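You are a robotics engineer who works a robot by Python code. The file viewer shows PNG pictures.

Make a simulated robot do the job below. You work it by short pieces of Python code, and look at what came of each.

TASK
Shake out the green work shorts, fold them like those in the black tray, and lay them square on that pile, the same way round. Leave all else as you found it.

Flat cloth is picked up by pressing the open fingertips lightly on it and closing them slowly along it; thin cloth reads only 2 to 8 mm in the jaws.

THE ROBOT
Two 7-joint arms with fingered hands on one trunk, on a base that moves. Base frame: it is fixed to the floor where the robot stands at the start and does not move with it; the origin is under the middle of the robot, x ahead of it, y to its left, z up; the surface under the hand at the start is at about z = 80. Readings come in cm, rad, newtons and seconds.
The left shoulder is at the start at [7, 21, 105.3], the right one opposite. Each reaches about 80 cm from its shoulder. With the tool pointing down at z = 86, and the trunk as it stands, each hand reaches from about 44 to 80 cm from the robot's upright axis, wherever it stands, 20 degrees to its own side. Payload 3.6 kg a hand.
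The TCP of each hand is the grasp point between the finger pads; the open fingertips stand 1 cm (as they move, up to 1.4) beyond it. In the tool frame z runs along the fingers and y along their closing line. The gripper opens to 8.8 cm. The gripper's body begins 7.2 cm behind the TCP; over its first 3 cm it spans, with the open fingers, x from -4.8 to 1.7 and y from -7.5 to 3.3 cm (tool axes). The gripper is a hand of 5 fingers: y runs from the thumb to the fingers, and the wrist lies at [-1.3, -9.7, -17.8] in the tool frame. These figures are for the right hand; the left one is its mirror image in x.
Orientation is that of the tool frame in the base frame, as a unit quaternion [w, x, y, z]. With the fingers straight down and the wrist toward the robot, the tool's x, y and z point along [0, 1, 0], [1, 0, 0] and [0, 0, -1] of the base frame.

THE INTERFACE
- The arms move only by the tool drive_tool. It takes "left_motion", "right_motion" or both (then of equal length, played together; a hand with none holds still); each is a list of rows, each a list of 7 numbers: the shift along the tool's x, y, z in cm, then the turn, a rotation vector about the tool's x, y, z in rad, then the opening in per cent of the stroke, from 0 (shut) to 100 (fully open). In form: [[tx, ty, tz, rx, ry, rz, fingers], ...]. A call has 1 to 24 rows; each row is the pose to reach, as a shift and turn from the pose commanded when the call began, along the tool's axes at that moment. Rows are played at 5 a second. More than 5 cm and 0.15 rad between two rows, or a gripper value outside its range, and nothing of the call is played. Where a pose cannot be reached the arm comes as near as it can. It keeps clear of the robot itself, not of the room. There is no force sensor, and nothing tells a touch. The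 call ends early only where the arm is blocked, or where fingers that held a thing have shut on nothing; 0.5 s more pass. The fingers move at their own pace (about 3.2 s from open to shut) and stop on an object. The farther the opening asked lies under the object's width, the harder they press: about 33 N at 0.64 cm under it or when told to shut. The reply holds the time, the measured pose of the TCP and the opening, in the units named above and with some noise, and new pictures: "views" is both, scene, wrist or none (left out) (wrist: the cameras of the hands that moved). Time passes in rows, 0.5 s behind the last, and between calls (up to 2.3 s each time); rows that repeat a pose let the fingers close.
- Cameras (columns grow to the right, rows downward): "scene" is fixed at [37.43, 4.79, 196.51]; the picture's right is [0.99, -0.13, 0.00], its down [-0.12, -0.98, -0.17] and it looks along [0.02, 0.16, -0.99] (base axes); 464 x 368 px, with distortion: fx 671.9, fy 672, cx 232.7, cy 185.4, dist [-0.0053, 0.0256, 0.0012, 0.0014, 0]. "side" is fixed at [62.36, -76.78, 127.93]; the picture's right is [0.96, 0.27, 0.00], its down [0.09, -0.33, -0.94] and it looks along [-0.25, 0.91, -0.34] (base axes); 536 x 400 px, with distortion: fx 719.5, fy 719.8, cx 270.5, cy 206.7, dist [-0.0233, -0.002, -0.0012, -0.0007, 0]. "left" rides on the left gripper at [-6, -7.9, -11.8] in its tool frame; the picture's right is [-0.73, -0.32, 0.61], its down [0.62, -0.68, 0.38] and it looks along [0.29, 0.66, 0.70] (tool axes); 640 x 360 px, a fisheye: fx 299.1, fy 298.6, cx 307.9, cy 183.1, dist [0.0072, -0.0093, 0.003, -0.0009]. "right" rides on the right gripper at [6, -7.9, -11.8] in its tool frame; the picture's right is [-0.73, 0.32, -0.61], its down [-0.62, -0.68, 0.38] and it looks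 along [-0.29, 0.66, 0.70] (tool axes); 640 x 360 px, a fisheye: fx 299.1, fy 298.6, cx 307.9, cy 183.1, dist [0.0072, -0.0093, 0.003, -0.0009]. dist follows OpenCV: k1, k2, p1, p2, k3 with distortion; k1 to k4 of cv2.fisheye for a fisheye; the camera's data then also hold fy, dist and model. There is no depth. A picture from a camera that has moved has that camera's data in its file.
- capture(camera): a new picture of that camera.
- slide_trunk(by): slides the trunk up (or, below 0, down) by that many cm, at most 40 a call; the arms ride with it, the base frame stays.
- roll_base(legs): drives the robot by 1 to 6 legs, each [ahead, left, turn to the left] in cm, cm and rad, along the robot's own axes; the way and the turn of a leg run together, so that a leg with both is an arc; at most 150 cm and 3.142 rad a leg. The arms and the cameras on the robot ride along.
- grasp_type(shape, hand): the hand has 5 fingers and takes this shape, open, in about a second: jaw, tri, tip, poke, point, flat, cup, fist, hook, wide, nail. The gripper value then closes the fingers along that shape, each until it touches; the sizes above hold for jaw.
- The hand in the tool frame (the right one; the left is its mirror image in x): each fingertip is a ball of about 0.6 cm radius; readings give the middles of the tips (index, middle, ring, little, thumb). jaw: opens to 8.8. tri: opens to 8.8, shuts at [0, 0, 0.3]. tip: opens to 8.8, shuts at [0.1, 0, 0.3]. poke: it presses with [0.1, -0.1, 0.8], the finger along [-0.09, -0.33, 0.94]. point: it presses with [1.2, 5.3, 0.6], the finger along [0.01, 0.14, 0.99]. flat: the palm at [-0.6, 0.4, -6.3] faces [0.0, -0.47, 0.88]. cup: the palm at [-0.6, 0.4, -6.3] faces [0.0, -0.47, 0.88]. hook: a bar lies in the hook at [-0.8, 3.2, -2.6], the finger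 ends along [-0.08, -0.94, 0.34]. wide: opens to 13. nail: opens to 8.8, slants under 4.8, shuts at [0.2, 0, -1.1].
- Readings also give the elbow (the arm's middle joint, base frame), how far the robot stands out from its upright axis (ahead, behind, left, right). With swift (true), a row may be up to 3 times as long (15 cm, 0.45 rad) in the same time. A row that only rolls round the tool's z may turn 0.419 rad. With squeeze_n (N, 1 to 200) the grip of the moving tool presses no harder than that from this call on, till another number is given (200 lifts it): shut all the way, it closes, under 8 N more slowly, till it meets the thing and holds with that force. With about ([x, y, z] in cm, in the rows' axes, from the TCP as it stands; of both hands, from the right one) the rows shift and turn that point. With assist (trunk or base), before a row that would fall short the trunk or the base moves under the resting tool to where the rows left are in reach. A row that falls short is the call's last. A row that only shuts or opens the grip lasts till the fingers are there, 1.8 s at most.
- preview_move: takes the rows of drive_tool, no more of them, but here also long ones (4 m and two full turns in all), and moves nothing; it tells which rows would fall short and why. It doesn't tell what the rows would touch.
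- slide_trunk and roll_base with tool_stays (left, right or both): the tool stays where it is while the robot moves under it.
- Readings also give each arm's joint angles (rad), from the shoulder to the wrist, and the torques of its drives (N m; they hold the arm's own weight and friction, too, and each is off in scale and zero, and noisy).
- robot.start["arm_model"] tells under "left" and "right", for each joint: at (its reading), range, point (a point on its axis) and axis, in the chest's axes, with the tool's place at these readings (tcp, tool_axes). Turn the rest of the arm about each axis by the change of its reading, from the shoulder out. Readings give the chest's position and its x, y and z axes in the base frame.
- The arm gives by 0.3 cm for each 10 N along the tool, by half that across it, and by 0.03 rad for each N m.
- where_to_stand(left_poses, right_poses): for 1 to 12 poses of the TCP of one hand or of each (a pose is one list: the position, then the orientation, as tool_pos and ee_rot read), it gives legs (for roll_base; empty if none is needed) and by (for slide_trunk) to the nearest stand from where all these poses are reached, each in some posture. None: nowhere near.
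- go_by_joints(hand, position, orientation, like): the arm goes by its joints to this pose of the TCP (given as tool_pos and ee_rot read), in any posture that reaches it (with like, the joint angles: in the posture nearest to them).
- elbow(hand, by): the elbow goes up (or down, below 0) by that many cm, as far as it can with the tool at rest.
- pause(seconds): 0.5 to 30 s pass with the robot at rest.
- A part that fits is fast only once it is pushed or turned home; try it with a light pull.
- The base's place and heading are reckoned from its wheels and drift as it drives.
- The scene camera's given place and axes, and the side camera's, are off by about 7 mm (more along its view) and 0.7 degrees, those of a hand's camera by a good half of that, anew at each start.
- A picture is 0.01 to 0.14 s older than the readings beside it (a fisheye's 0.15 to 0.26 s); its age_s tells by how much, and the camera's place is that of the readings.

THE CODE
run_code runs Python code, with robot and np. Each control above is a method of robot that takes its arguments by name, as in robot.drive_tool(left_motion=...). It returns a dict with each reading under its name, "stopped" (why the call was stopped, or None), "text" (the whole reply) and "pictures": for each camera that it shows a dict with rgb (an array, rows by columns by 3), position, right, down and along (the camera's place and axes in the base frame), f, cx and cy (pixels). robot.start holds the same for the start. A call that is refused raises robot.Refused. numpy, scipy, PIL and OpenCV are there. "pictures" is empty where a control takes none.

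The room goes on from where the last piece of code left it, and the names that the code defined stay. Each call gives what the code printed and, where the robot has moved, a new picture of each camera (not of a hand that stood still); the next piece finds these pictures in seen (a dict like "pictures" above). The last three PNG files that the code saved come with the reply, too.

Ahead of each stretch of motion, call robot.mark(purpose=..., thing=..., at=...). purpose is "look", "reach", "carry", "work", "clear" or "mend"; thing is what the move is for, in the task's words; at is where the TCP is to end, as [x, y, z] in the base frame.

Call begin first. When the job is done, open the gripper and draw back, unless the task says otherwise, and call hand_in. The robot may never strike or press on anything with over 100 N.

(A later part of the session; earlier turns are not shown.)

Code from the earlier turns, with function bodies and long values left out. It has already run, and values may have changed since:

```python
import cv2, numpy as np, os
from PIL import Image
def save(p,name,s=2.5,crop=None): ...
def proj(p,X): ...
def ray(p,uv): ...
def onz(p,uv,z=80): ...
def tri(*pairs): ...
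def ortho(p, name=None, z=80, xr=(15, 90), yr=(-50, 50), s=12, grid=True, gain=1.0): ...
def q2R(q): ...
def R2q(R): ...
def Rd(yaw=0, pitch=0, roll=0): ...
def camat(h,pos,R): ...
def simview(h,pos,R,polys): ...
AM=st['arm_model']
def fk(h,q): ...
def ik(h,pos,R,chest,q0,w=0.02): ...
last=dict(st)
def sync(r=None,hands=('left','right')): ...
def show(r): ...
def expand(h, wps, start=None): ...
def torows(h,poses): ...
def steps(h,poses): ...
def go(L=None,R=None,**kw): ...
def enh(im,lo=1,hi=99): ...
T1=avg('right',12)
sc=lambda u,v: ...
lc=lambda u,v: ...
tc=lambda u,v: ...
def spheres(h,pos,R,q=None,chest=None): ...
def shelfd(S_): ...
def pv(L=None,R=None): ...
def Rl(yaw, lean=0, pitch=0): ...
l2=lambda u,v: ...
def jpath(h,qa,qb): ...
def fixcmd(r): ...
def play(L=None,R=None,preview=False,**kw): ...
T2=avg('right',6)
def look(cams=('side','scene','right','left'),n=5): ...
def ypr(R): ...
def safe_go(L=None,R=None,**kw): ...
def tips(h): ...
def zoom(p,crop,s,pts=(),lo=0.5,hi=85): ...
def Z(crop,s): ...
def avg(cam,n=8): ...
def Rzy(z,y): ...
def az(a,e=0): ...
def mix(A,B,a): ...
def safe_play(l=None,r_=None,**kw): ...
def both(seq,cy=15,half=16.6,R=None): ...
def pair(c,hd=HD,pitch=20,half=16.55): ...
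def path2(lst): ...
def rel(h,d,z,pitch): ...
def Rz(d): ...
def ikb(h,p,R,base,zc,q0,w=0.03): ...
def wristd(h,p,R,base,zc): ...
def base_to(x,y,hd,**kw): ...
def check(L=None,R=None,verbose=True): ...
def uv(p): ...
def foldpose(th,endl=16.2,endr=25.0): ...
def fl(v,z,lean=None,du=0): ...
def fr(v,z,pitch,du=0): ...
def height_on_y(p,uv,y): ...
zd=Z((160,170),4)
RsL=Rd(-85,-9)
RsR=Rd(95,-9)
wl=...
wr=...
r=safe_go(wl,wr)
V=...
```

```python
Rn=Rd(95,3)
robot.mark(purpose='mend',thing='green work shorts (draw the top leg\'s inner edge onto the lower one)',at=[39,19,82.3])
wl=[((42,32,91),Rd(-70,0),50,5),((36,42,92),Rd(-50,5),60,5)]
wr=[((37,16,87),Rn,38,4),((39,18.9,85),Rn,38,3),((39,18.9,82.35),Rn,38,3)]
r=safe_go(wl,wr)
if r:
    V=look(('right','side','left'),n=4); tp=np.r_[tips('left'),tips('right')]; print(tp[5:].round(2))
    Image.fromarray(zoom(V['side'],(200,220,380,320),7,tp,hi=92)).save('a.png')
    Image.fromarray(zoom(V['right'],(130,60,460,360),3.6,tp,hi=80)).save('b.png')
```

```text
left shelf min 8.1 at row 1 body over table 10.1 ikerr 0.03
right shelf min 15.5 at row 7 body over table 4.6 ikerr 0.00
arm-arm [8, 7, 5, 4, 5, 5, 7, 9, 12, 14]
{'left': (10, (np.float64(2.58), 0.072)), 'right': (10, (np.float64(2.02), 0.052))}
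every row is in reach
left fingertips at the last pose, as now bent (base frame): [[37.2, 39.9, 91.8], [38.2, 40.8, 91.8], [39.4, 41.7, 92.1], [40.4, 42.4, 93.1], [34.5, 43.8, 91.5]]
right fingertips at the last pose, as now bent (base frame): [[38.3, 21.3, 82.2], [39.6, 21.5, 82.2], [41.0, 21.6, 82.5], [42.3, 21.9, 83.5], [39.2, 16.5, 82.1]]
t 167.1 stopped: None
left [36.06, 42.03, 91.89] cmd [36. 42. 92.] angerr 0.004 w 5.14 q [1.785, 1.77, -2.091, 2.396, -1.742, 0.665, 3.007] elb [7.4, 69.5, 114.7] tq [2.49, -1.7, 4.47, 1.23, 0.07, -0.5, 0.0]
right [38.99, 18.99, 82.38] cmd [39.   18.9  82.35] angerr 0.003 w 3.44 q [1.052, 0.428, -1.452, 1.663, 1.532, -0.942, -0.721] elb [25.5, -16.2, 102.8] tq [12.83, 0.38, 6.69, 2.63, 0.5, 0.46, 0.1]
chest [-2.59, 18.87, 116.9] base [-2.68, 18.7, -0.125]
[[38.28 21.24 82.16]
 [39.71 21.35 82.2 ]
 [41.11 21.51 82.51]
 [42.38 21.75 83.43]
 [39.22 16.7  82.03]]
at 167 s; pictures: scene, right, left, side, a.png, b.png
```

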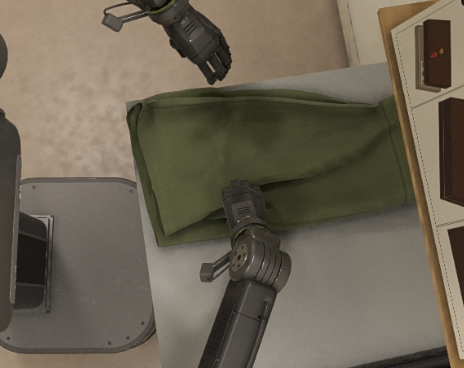

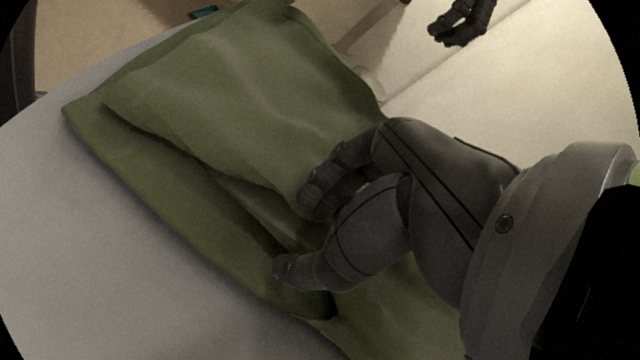

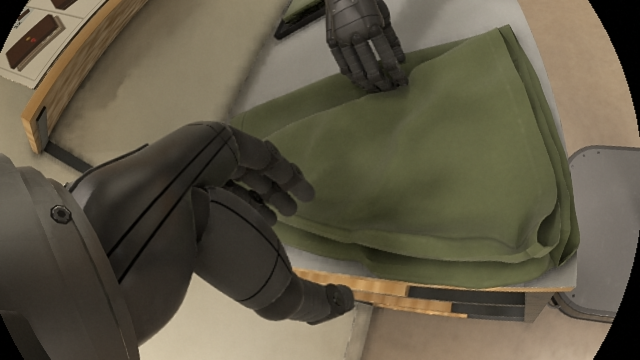

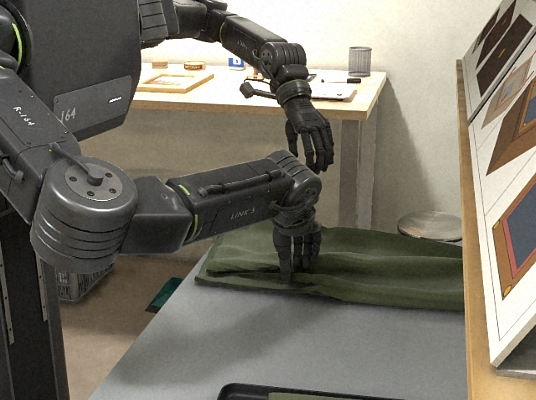

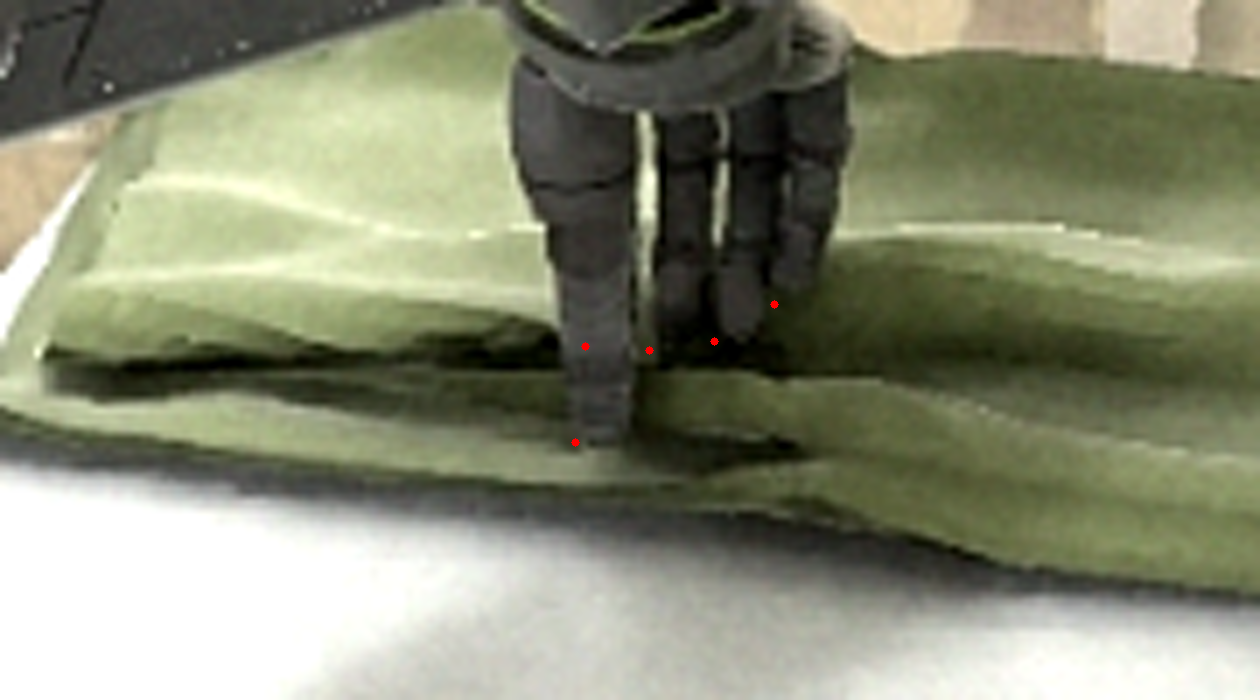

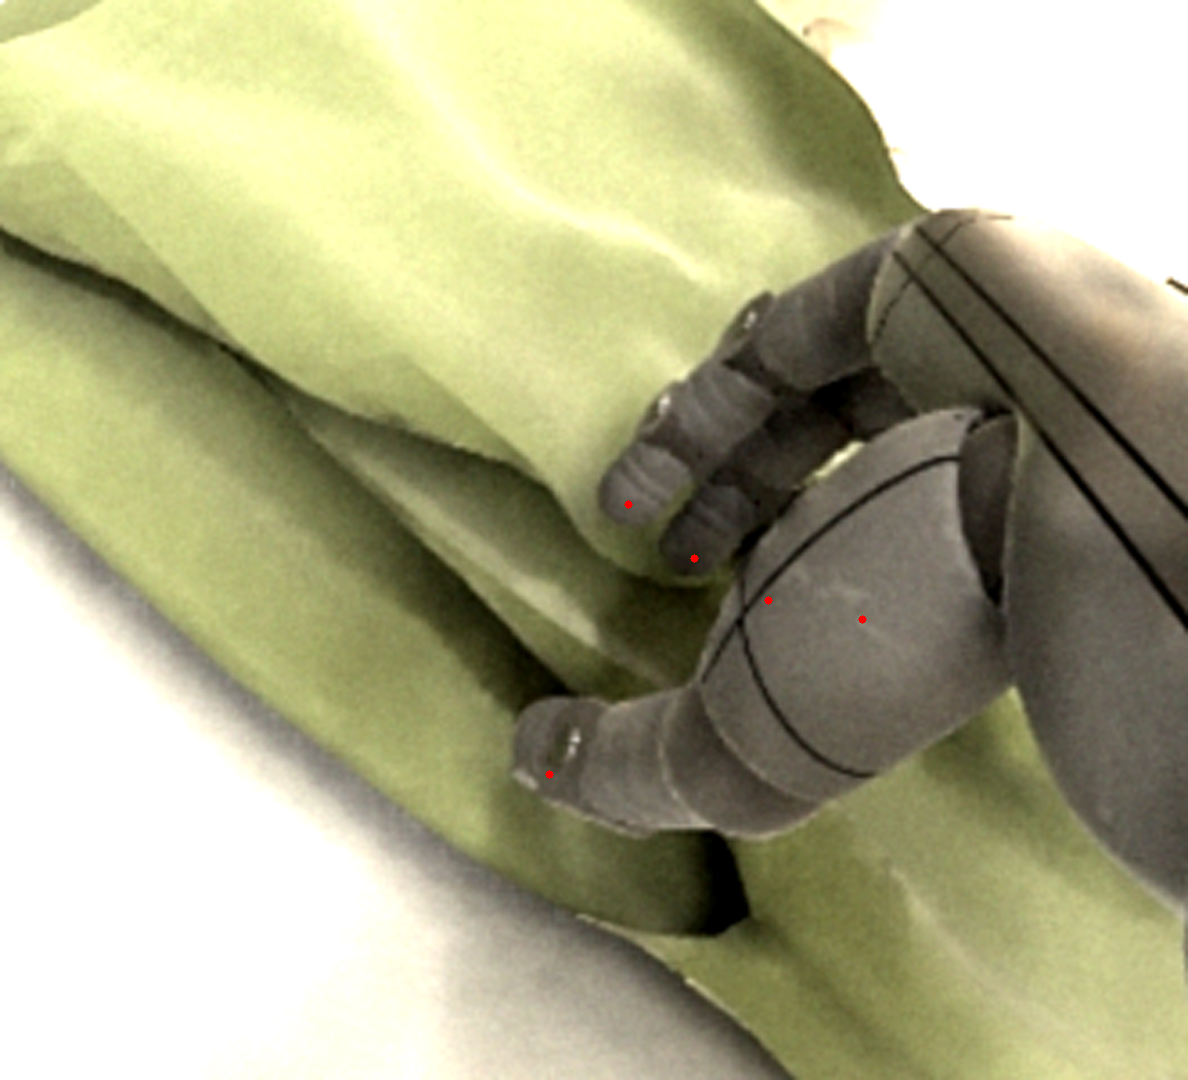

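```python
wr=[((39.3,18.5,84.3),Rn,28,2),((39.5,18.0,83.6),Rn,24,2),((39.5,18.1,82.25),Rn,24,2),((39.5,18.9,82.25),Rn,0,5),(None,None,0,4)]
r=safe_go(R=wr)
if r:
    V=look(('right','side'),n=4); tp=np.r_[tips('left'),tips('right')]; print(tp[5:].round(2))
    Image.fromarray(zoom(V['side'],(200,220,380,320),7,tp,hi=92)).save('a.png')
    Image.fromarray(zoom(V['right'],(130,60,460,360),3.6,tp,hi=80)).save('b.png')
```

```text
right shelf min 15.5 at row 2 body over table 4.5 ikerr 0.00
arm-arm [14, 14, 14, 15, 15, 15, 15, 15, 15, 15, 14, 14, 14, 14, 14]
{'right': (15, (np.float64(1.01), 0.0))}
every row is in reach
right fingertips at the last pose, as now bent (base frame): [[38.8, 21.3, 82.1], [40.2, 21.4, 82.1], [41.6, 21.5, 82.4], [42.8, 21.8, 83.4], [39.7, 16.7, 82.0]]
t 170.7 stopped: None
left [36.07, 42.03, 91.89] cmd [36. 42. 92.] angerr 0.004 w 5.14 q [1.785, 1.77, -2.091, 2.396, -1.742, 0.665, 3.007] elb [7.4, 69.5, 114.7] tq [2.82, -1.65, 4.49, 1.18, 0.1, -0.5, -0.01]
right [39.5, 18.96, 82.28] cmd [39.5  18.9  82.25] angerr 0.004 w 0.28 q [1.047, 0.417, -1.442, 1.639, 1.539, -0.953, -0.74] elb [25.5, -15.9, 102.6] tq [12.41, -0.25, 6.41, 2.79, 0.69, 0.41, 0.13]
chest [-2.58, 18.87, 116.9] base [-2.68, 18.7, -0.125]
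[[38.9  19.82 82.02]
 [40.6  19.45 82.29]
 [41.68 19.56 82.26]
 [42.99 19.73 83.31]
 [39.35 19.04 82.41]]
at 171 s; pictures: scene, right, side, a.png, b.png
```

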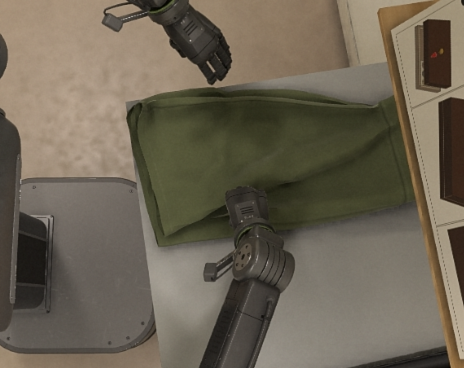

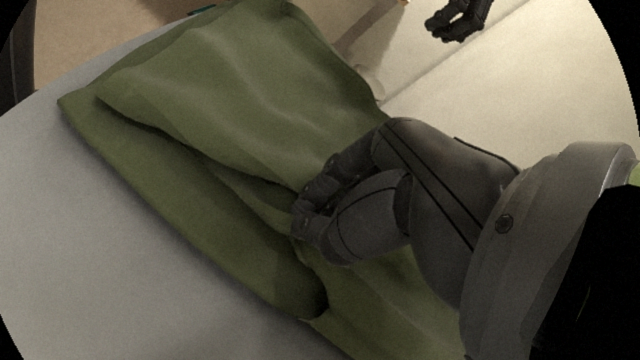

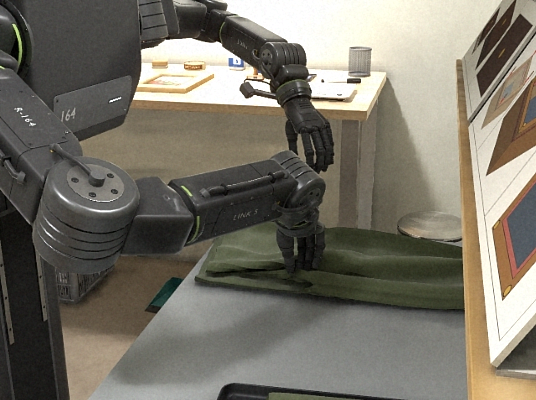

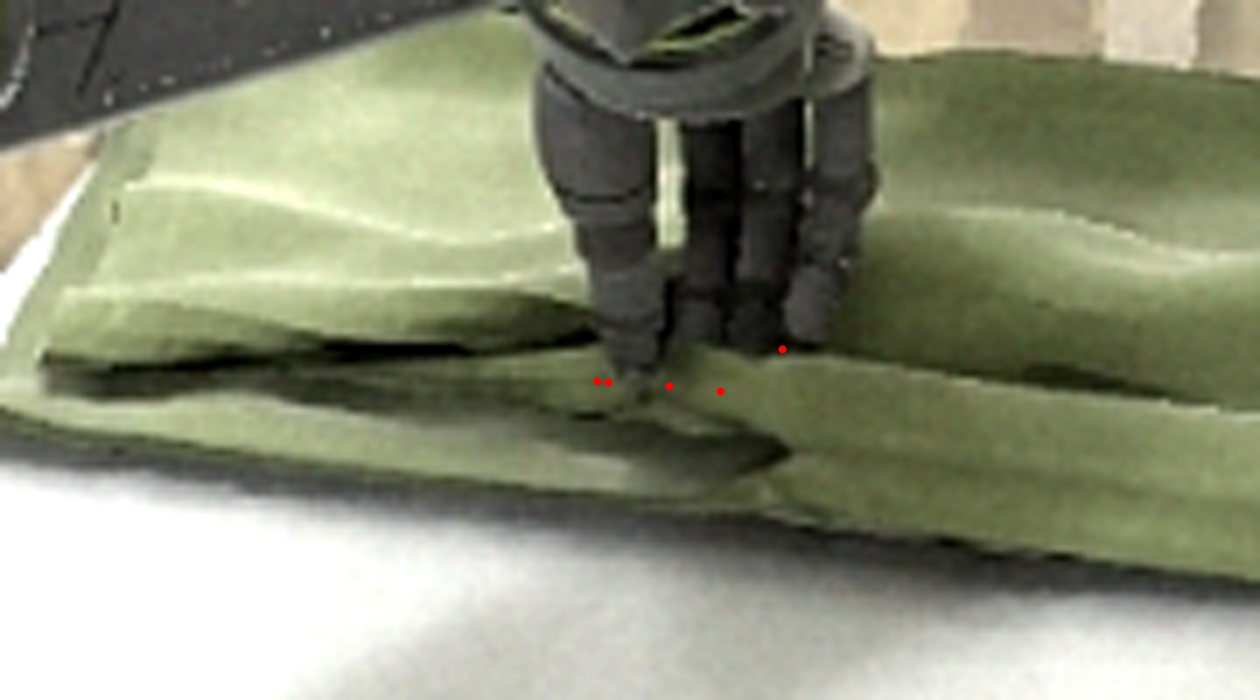

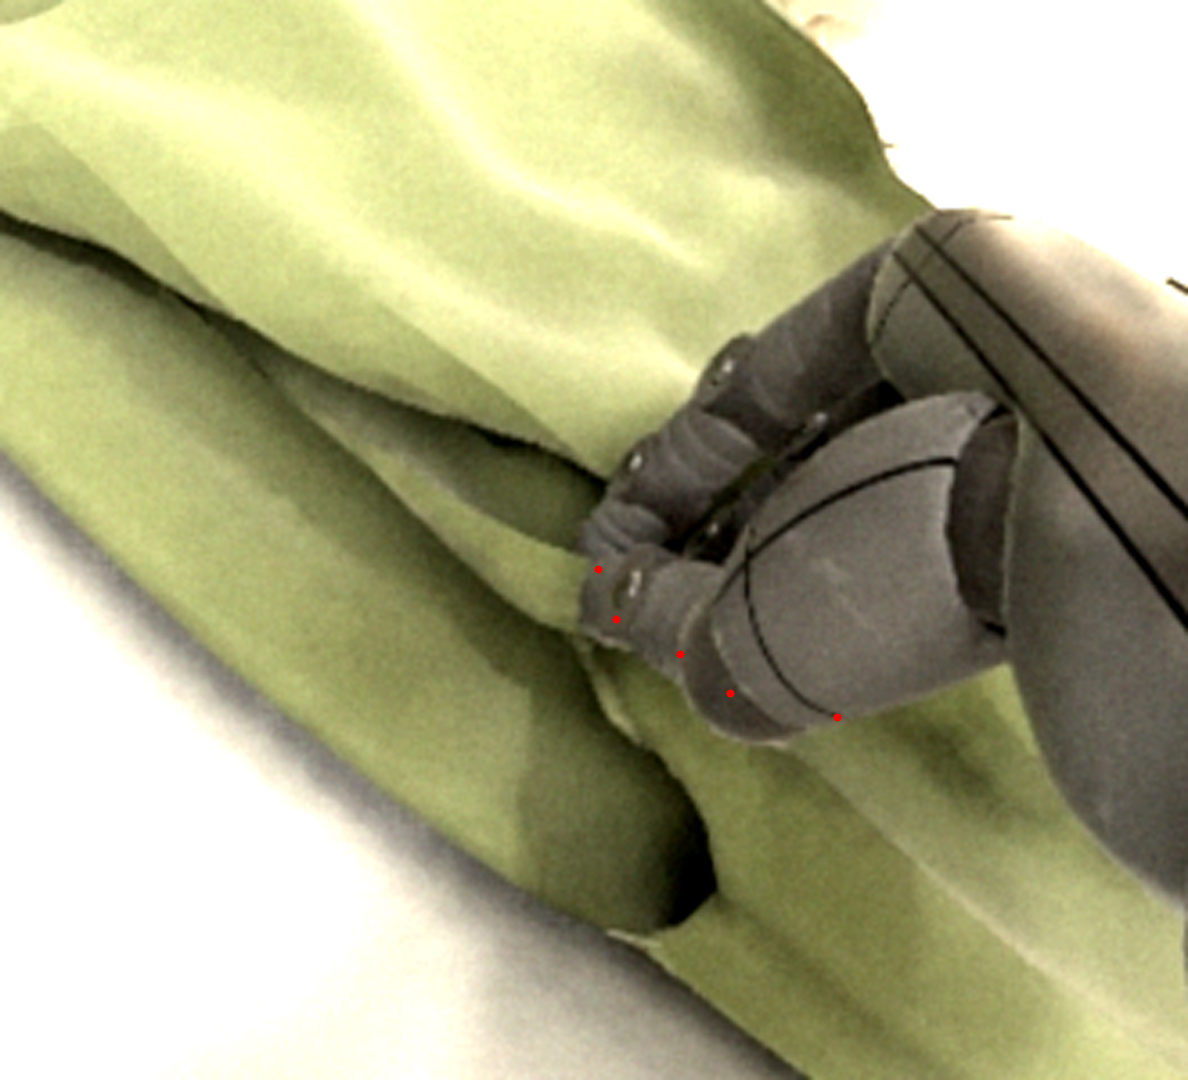

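```python
wr=[((39.3,17.5,83.2),Rn,0,2),((39.0,15.2,83.0),Rn,0,3),((39.0,15.2,82.6),Rn,0,1),((39,15.2,82.9),Rn,25,4),((36,11,88),Rd(80,0),45,4)]
r=safe_go(R=wr)
if r:
    V=look(('right','side','scene'),n=4)
    Image.fromarray(zoom(V['side'],(160,170,480,330),4,hi=92)).save('a.png')
    Image.fromarray(zoom(V['right'],(0,0,640,360),2,hi=97)).save('b.png')
    ortho(V['scene'],'c.png',z=81.8,xr=(15,80),yr=(-5,50),s=16,gain=1.7)
```

```text
right shelf min 15.9 at row 2 body over table 4.8 ikerr 0.00
arm-arm [15, 15, 16, 17, 18, 18, 18, 18, 18, 18, 18, 19, 20, 21]
{'right': (14, (np.float64(1.81), 0.067))}
every row is in reach
right fingertips at the last pose, as now bent (base frame): [[35.6, 12.1, 87.7], [37.1, 11.3, 87.9], [38.3, 11.1, 88.0], [39.6, 11.0, 89.0], [35.9, 11.3, 88.1]]
t 174.9 stopped: None
left [36.06, 42.0, 91.89] cmd [36. 42. 92.] angerr 0.004 w 5.14 q [1.787, 1.77, -2.089, 2.395, -1.738, 0.667, 3.005] elb [7.4, 69.5, 114.7] tq [2.83, -1.92, 5.2, 1.0, 0.03, -0.47, 0.02]
right [35.96, 11.09, 88.08] cmd [36. 11. 88.] angerr 0.006 w 3.77 q [1.119, 0.745, -1.415, 2.063, 1.372, -0.962, -0.288] elb [21.2, -24.3, 106.5] tq [11.21, 0.92, 6.68, 1.57, 0.39, 0.48, 0.07]
chest [-2.62, 18.82, 116.82] base [-2.68, 18.7, -0.125]
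at 175 s; pictures: scene, right, side, a.png, b.png, c.png
```

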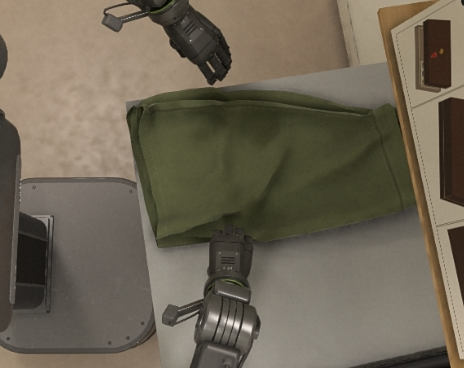

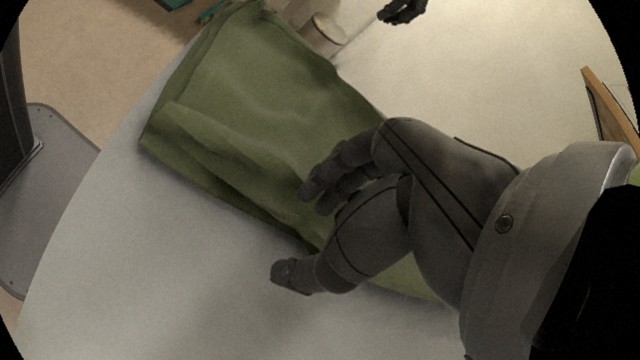

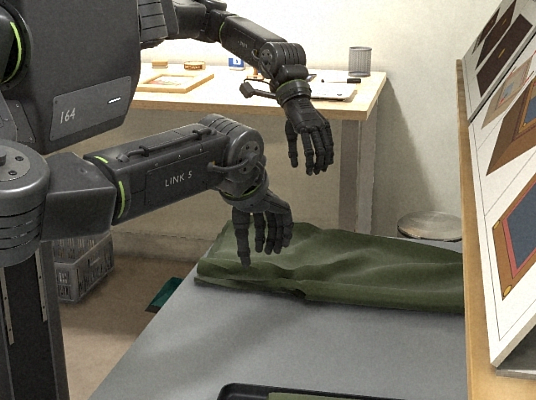

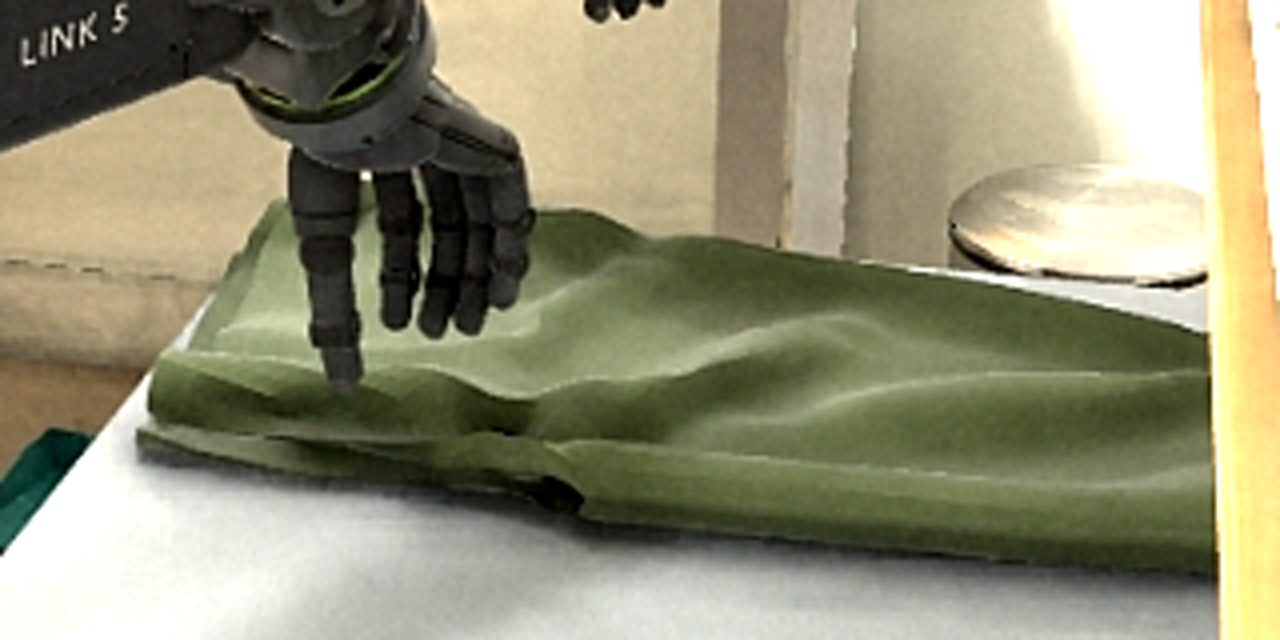

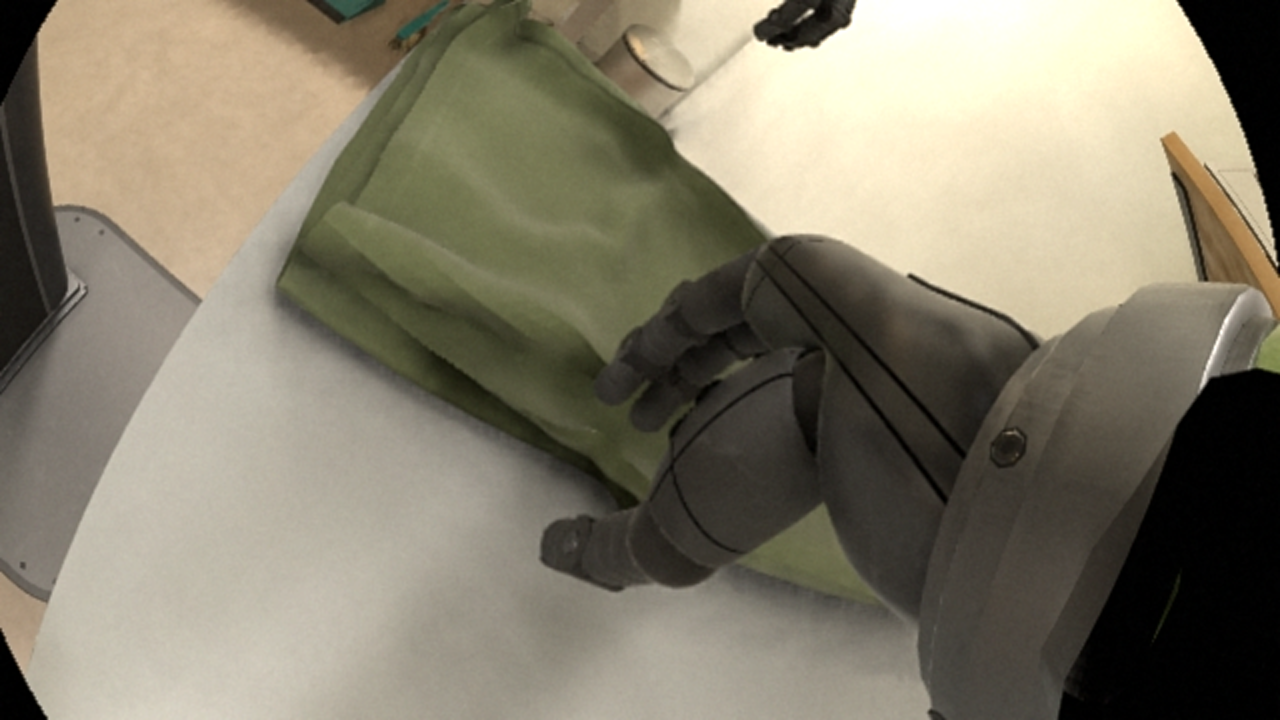

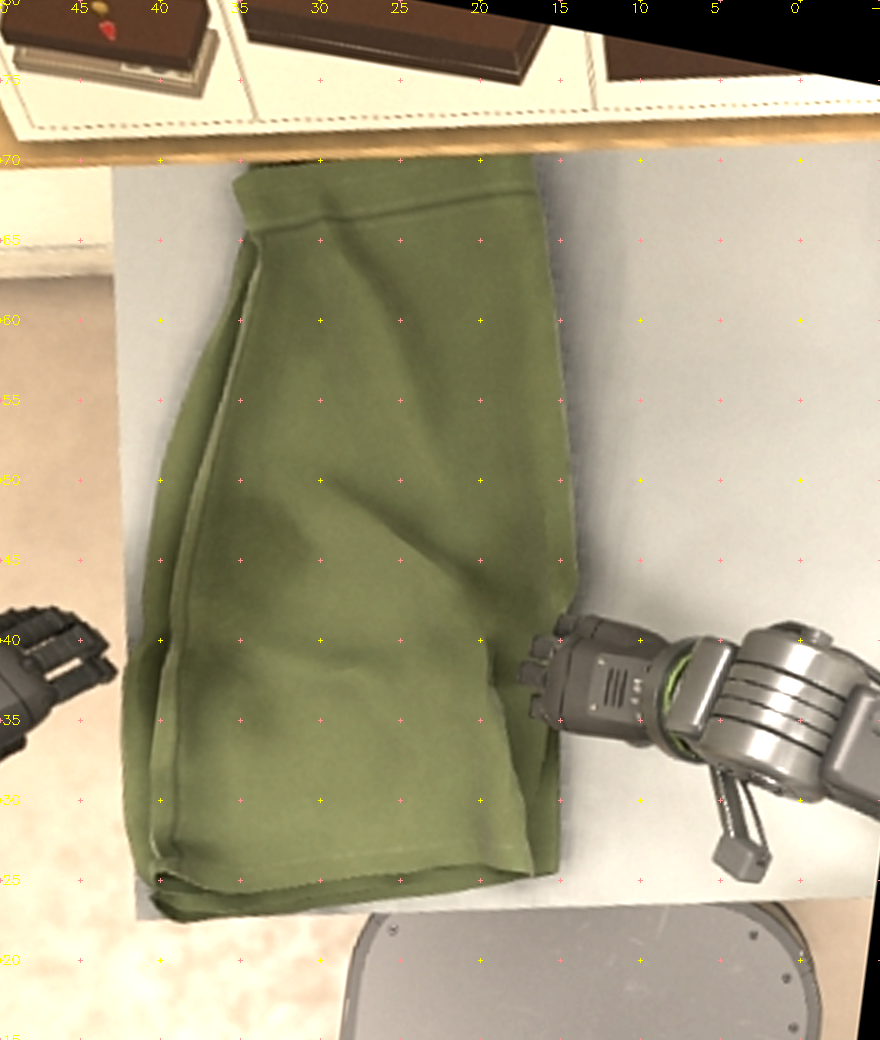

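```python
Vh=V
robot.mark(purpose='reach',thing='green work shorts (hems, for the cross fold)',at=[28,25,88])
r=base_to(-10.5,28,1)
RL=Rd(-6,2); RR=Rd(16,2)
wl=[((24.5,38,88),RL,62,10)]; wr=[((26.5,18,88),RR,62,10)]
pv(wl,wr)
ch=np.array(last['chest position']); A=np.array(last['chest axes']).T
for q0 in ([1.2,1.2,-1.6,2.2,1.0,-1.0,0.8],last['left_joint angles']):
    print(ik('left',A.T@(np.array([24.5,38,88])-ch),A.T@RL,np.zeros(3),np.array(q0),w=0.05))
```

```text
t 176.6 stopped: None
left [24.82, 56.17, 91.9] cmd [24.82 56.17 91.9 ] angerr 0.000 w 5.14 q [1.787, 1.772, -2.089, 2.396, -1.738, 0.667, 3.005] elb [-7.3, 79.4, 114.7] tq [2.4, -2.12, 4.16, 0.95, 0.08, -0.58, -0.02]
right [28.93, 25.57, 88.14] cmd [28.93 25.57 88.14] angerr 0.000 w 3.8 q [1.119, 0.745, -1.414, 2.061, 1.377, -0.962, -0.29] elb [19.2, -11.6, 106.5] tq [10.87, 1.04, 6.59, 1.71, 0.45, 0.59, 0.03]
chest [-10.34, 27.95, 116.82] base [-10.25, 27.97, 0.011]
left shelf min 33.1 at row 5 body over table 10.1 ikerr 21.49
right shelf min 27.3 at row 1 body over table 10.1 ikerr 0.26
arm-arm [20, 19, 19, 18, 18, 17, 16, 13, 10, 7]
{'left': (10, (np.float64(1.86), 0.063)), 'right': (10, (np.float64(0.8), 0.126))}
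left hand would fall short: row 1, 2, 3, 4, 5, 6, 7, 8, 9, 10 (row 1: joint 7 at its end (1 is at the shoulder); short by 1.7 cm and 0.07 rad; the last pose is in reach with the trunk moved by 5.0 cm; with assist the robot looks for a place from which the rows are in reach)
left fingertips at the last pose, as now bent (base frame): [[27.7, 37.1, 87.8], [27.9, 38.5, 87.8], [28.1, 39.9, 88.1], [28.3, 41.1, 89.1], [21.3, 38.3, 87.7]]
right fingertips at the last pose, as now bent (base frame): [[29.0, 19.1, 87.6], [29.3, 17.8, 87.7], [29.7, 16.4, 88.0], [30.2, 15.2, 89.0], [24.1, 17.2, 87.5]]
(array([ 1.69243043,  0.60493516, -2.24109151,  2.49327   ,  0.48142377,
       -1.39371999,  2.03945989]), np.float64(1.3774518065988888))
(array([-1.13192   ,  2.54563   ,  0.65100317,  2.49327   ,  0.52345557,
       -1.07691677,  2.1272208 ]), np.float64(3.824812278971017))
at 177 s; pictures: scene, right, left, side
```

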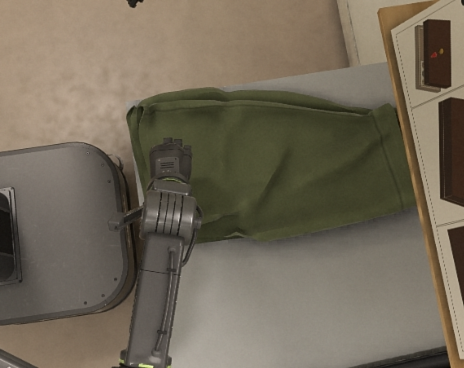

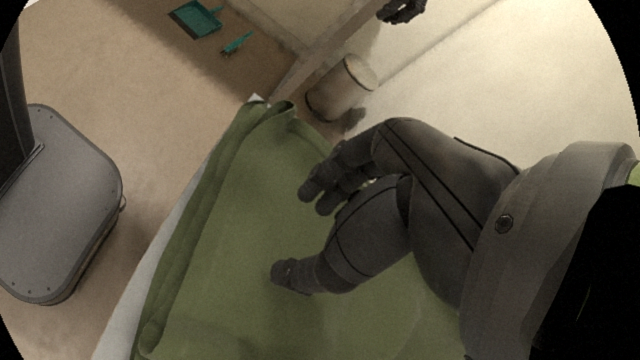

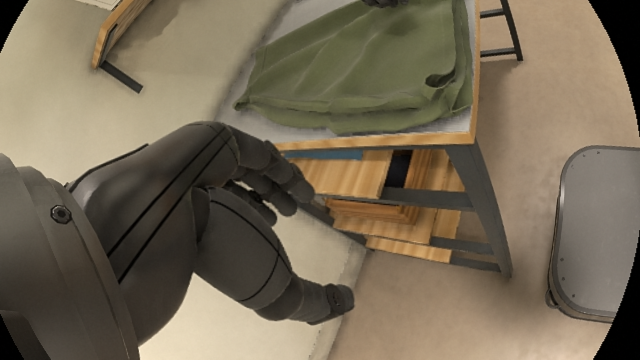

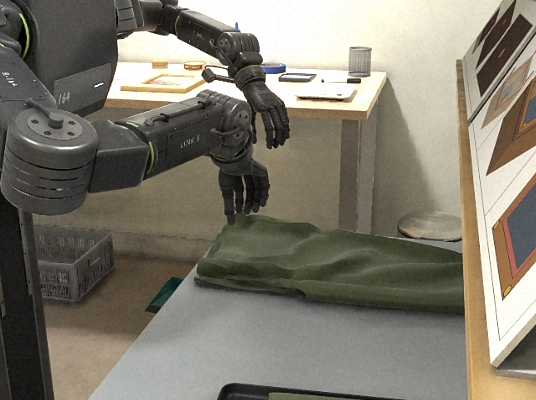

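```python
print(last.keys())
show(last)
```

```text
dict_keys(['stopped', 'text', 'time_s', 'left_tool_pos', 'left_ee_rot', 'left_grip_width', 'left_shape', 'left_fingertips', 'left_joint angles', 'left_joint torques', 'left_elbow', 'right_tool_pos', 'right_ee_rot', 'right_grip_width', 'right_shape', 'right_fingertips', 'right_joint angles', 'right_joint torques', 'right_elbow', 'trunk travel left (down, up)', 'robot x, y, heading', 'stands out', 'chest position', 'chest axes', 'pictures', 'arm_model', "right joints allow a turn about the tool's z of", "left joints allow a turn about the tool's z of", 'left hand out of reach, approached as far as the arm can', 'right hand out of reach, approached as far as the arm can'])
t 176.6 stopped: None
left [24.82, 56.17, 91.9] cmd [24.82 56.17 91.9 ] angerr 0.000 w 5.14 q [1.787, 1.772, -2.089, 2.396, -1.738, 0.667, 3.005] elb [-7.3, 79.4, 114.7] tq [2.4, -2.12, 4.16, 0.95, 0.08, -0.58, -0.02]
right [28.93, 25.57, 88.14] cmd [28.93 25.57 88.14] angerr 0.000 w 3.8 q [1.119, 0.745, -1.414, 2.061, 1.377, -0.962, -0.29] elb [19.2, -11.6, 106.5] tq [10.87, 1.04, 6.59, 1.71, 0.45, 0.59, 0.03]
chest [-10.34, 27.95, 116.82] base [-10.25, 27.97, 0.011]
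at 177 s; pictures: none, as the robot has not moved
```

```python
P=look(('side','scene','right','left'),6)
ortho(P['scene'],'o_scene.png',z=81,xr=(15,85),yr=(-15,55),s=13,gain=1.2)
save(P['side'],'side.png')
```

```text
at 177 s; pictures: o_scene.png, side.png
```

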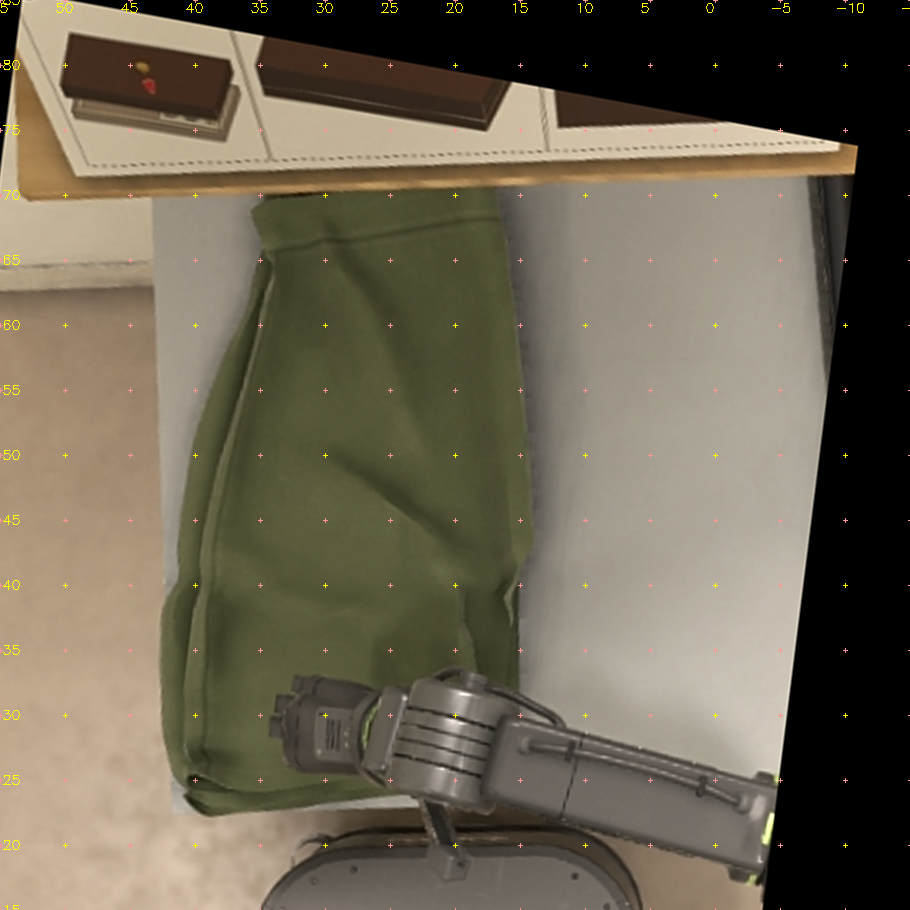

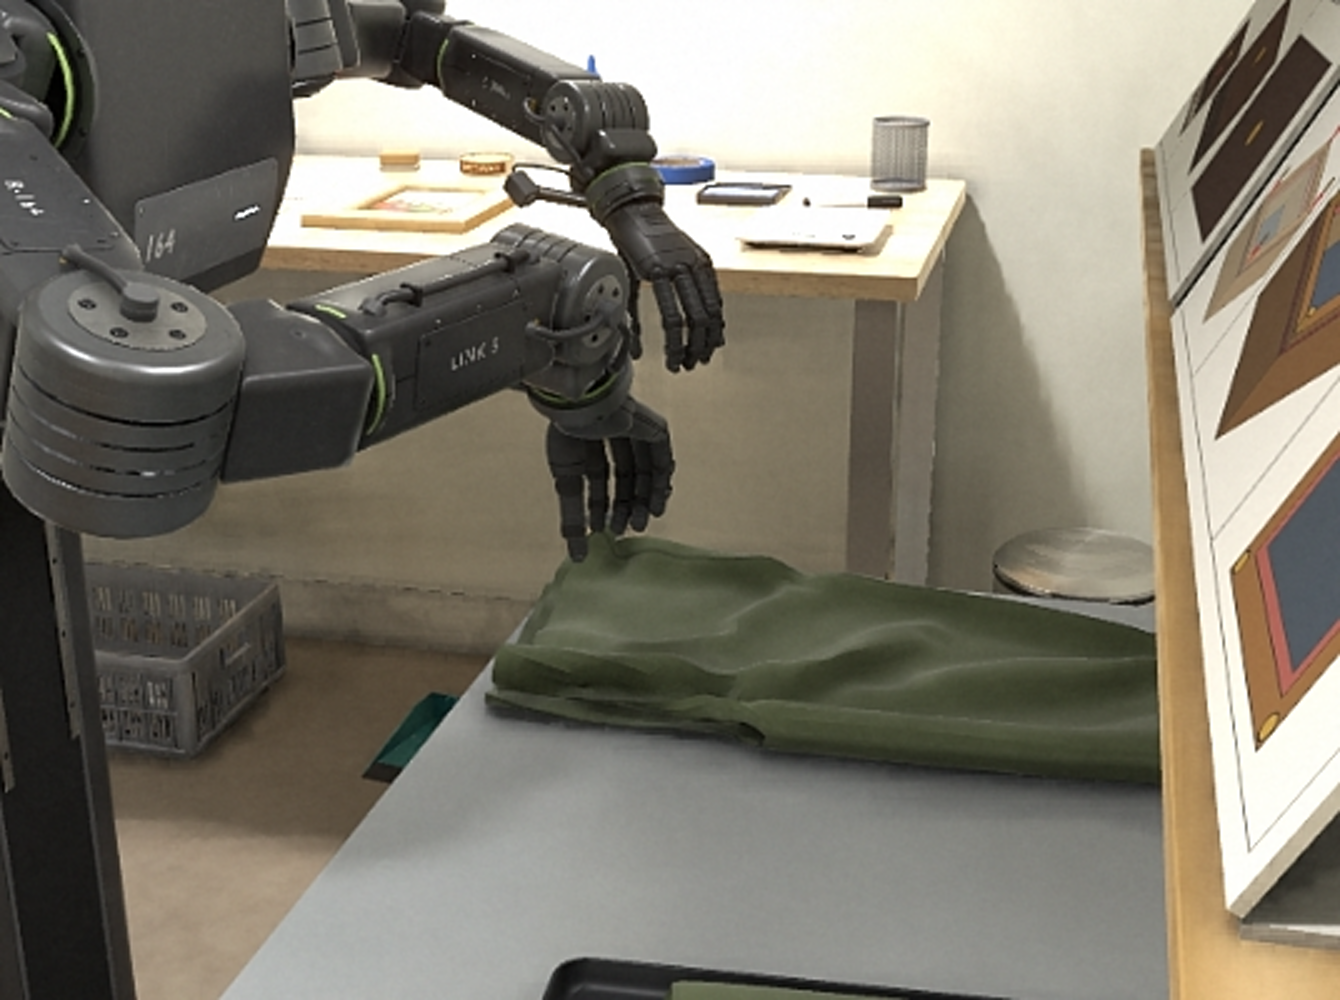

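```python
print(type(T1), type(T2), T1.keys() if isinstance(T1,dict) else None)
for nm,T in (('T1',T1),('T2',T2)):
    c=T if 'rgb' in T else T['right']
    print(nm,np.round(c['position'],1))
    ortho(c,nm+'_o.png',z=82.5,xr=(30,85),yr=(-52,3),s=16,gain=1.4)
save(P['right'],'r.png',2)
```

```text
<class 'dict'> <class 'dict'> dict_keys(['position', 'right', 'down', 'along', 'f', 'cx', 'cy', 'fy', 'dist', 'model', 'age_s', 'rgb'])
T1 [ 40.1 -25.3 118.5]
T2 [ 40.2 -25.4 130.5]
at 177 s; pictures: T1_o.png, T2_o.png, r.png
```

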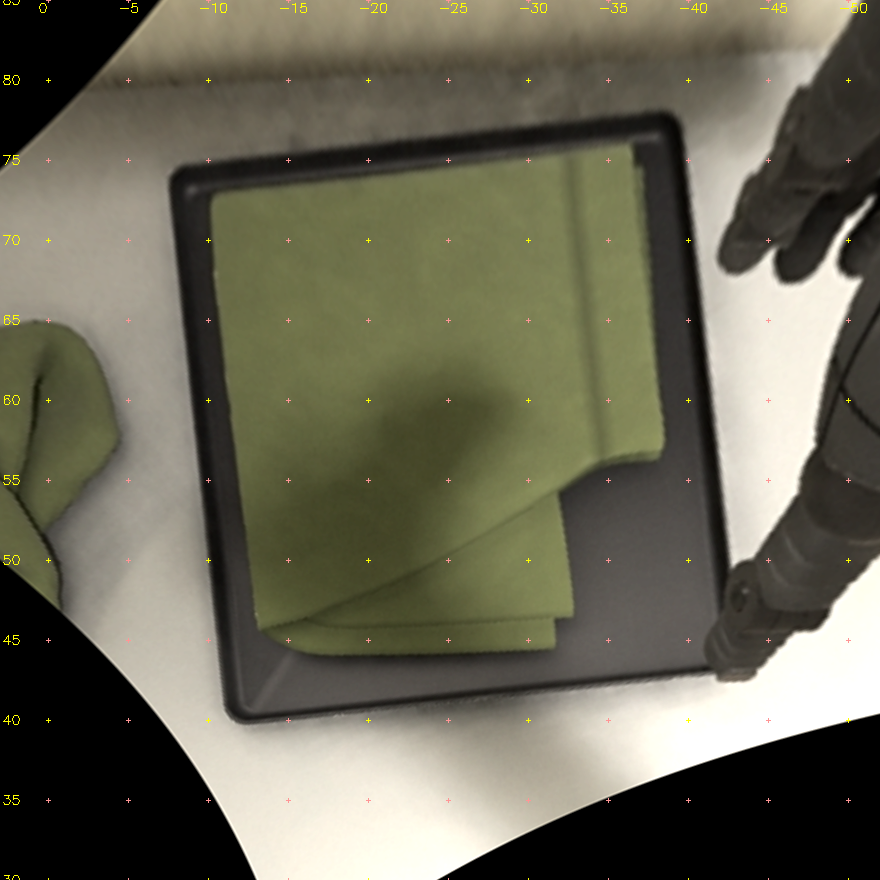

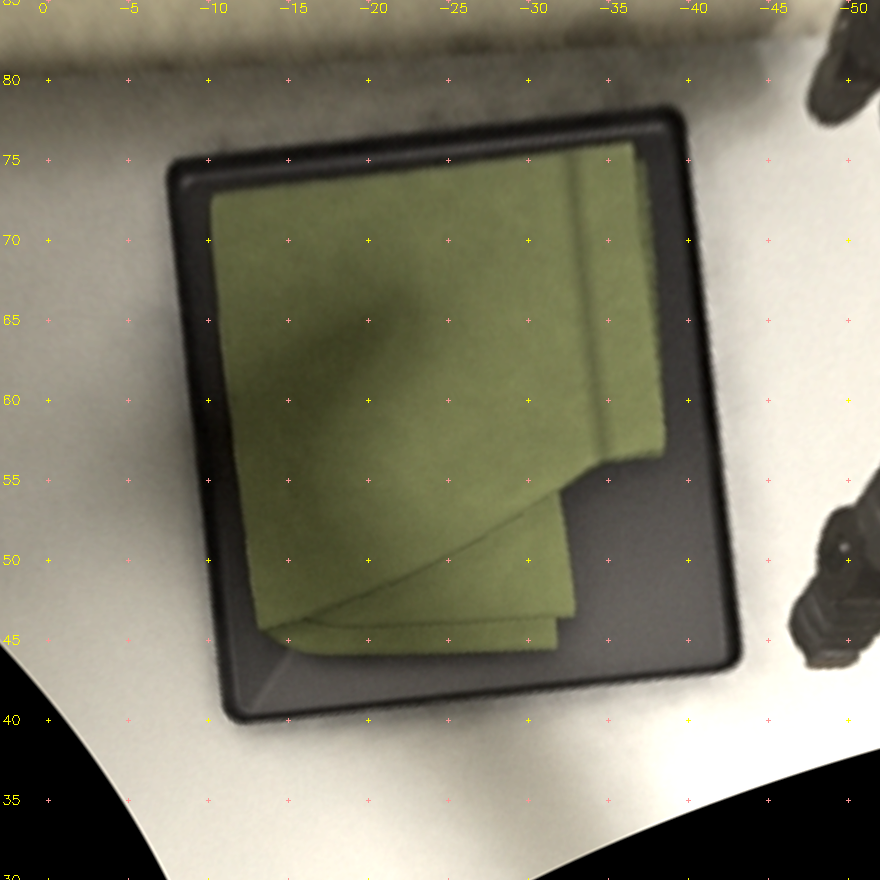

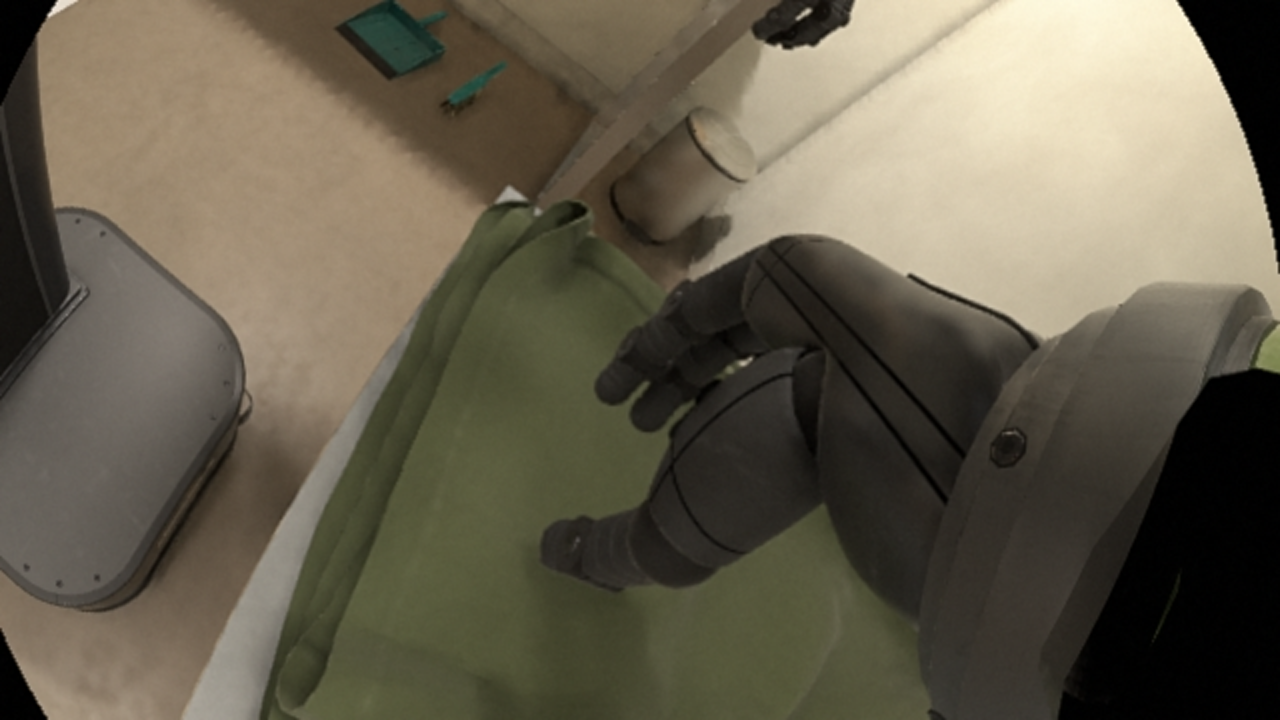

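```python
print(np.array(AM['left']['range']).round(2)); print(np.array(AM['right']['range']).round(2))
ql=np.array(last['left_joint angles']); qr=np.array(last['right_joint angles'])
for zc in (116.8,121.8):
    ch=np.array([-10.34,27.95,zc]); print('chest',zc)
    for nm,h,p,R,q0 in [('pre','left',(24.5,38.5,88),Rd(-6,4),[1.2,1.0,-1.6,2.2,0.8,-1.0,1.0]),('grasp','left',(24.3,37.5,81.2),Rd(-6,6),[1.2,1.0,-1.6,2.2,0.8,-1.0,1.0]),
                    ('mid','left',(40,39,94),Rd(-6,4),[1.2,1.0,-1.6,2.2,0.8,-1.0,1.0]),('end','left',(64,41,84),Rd(-6,10),[1.2,1.0,-1.6,2.2,0.8,-1.0,1.0]),
                    ('pre','right',(26.5,18,88),Rd(16,4),qr),('grasp','right',(26.5,19,81.2),Rd(16,6),qr),('end','right',(65.5,23,84),Rd(16,10),qr)]:
        q,e=ik(h,p,R,ch,np.array(q0)); print(nm,h,q.round(2),'err %.2f'%e,'wd %.1f'%wristd(h,p,R,(-10.74,27.97,0.6),zc),'elb',(fk(h,q)[2][3]+ch).round(0))
ch=np.array([-10.34,27.95,121.8])
qb,e=ik('left',(24.5,38.5,88),Rd(-6,4),ch,np.array([1.2,1.0,-1.6,2.2,0.8,-1.0,1.0]))
jpath('left',ql,qb)
```

```text
[[-1.15  2.97]
 [-0.4   2.57]
 [-2.57  2.57]
 [ 0.03  2.51]
 [-2.86  2.86]
 [-1.41  1.41]
 [-3.    3.  ]]
[[-1.15  2.97]
 [-0.4   2.57]
 [-2.57  2.57]
 [ 0.03  2.51]
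 [-2.86  2.86]
 [-1.41  1.41]
 [-3.    3.  ]]
chest 116.8
pre left [ 1.93  0.39 -2.52  2.49  0.44 -1.27  2.36] err 2.04 wd 22.6 elb [ 24.  59. 125.]
grasp left [ 1.67  0.38 -2.55  2.41  0.21 -1.39  2.39] err 0.74 wd 26.9 elb [ 26.  59. 117.]
mid left [ 1.33  0.8  -1.5   2.13  0.7  -1.34  1.3 ] err 0.00 wd 34.4 elb [ 19.  69. 112.]
end left [ 1.26  0.26 -1.54  0.73  0.9  -0.59  0.69] err 0.00 wd 58.2 elb [ 25.  54. 108.]
pre right [ 1.15  0.89 -1.68  2.49  0.36 -1.39  1.43] err 0.41 wd 23.9 elb [ 16. -15. 108.]
grasp right [ 0.4   0.79 -1.15  2.36  0.04 -1.34  1.07] err 0.00 wd 28.0 elb [  7. -13.  96.]
end right [ 1.25 -0.1  -1.29  0.19  1.17 -0.49  0.04] err 0.71 wd 60.6 elb [ 25.  13. 108.]
chest 121.8
pre left [ 1.69  0.48 -2.5   2.46  0.25 -1.39  2.3 ] err 0.00 wd 25.6 elb [ 25.  61. 123.]
grasp left [ 0.48  0.79 -1.44  2.27 -0.17 -1.39  1.42] err 0.00 wd 30.6 elb [  8.  69. 101.]
mid left [ 1.22  0.79 -1.54  2.08  0.56 -1.27  1.32] err 0.00 wd 35.6 elb [ 19.  69. 114.]
end left [ 1.18  0.13 -1.51  0.44  0.99 -0.45  0.52] err 0.00 wd 59.8 elb [ 25.  50. 110.]
pre right [ 0.49  0.84 -1.16  2.41  0.15 -1.38  1.08] err 0.00 wd 26.7 elb [  8. -14. 102.]
grasp right [ 0.28  0.75 -1.12  2.22 -0.07 -1.2   1.05] err 0.00 wd 31.6 elb [  4. -12.  99.]
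end right [ 1.17 -0.09 -1.31  0.19  1.15 -0.4   0.06] err 2.21 wd 62.2 elb [ 25.  13. 111.]
    [25.  55.7 97.1] shelf 32.4 elb [ -7.  79. 120.]
    [25.4 47.2 99.3] shelf 29.2 elb [ -2.  80. 121.]
    [ 25.7  40.8 101.7] shelf 28.0 elb [  3.  79. 121.]
    [ 26.4  36.2 103.1] shelf 27.3 elb [  7.  78. 122.]
    [ 27.4  33.2 102.6] shelf 26.5 elb [ 12.  76. 123.]
    [28.2 31.7 99.9] shelf 26.6 elb [ 16.  73. 123.]
    [28.  32.  95.7] shelf 28.3 elb [ 19.  70. 123.]
    [26.7 34.3 91.2] shelf 31.3 elb [ 22.  66. 123.]
    [24.5 38.5 88. ] shelf 33.8 elb [ 25.  61. 123.]
at 177 s; pictures: none, as the robot has not moved
```

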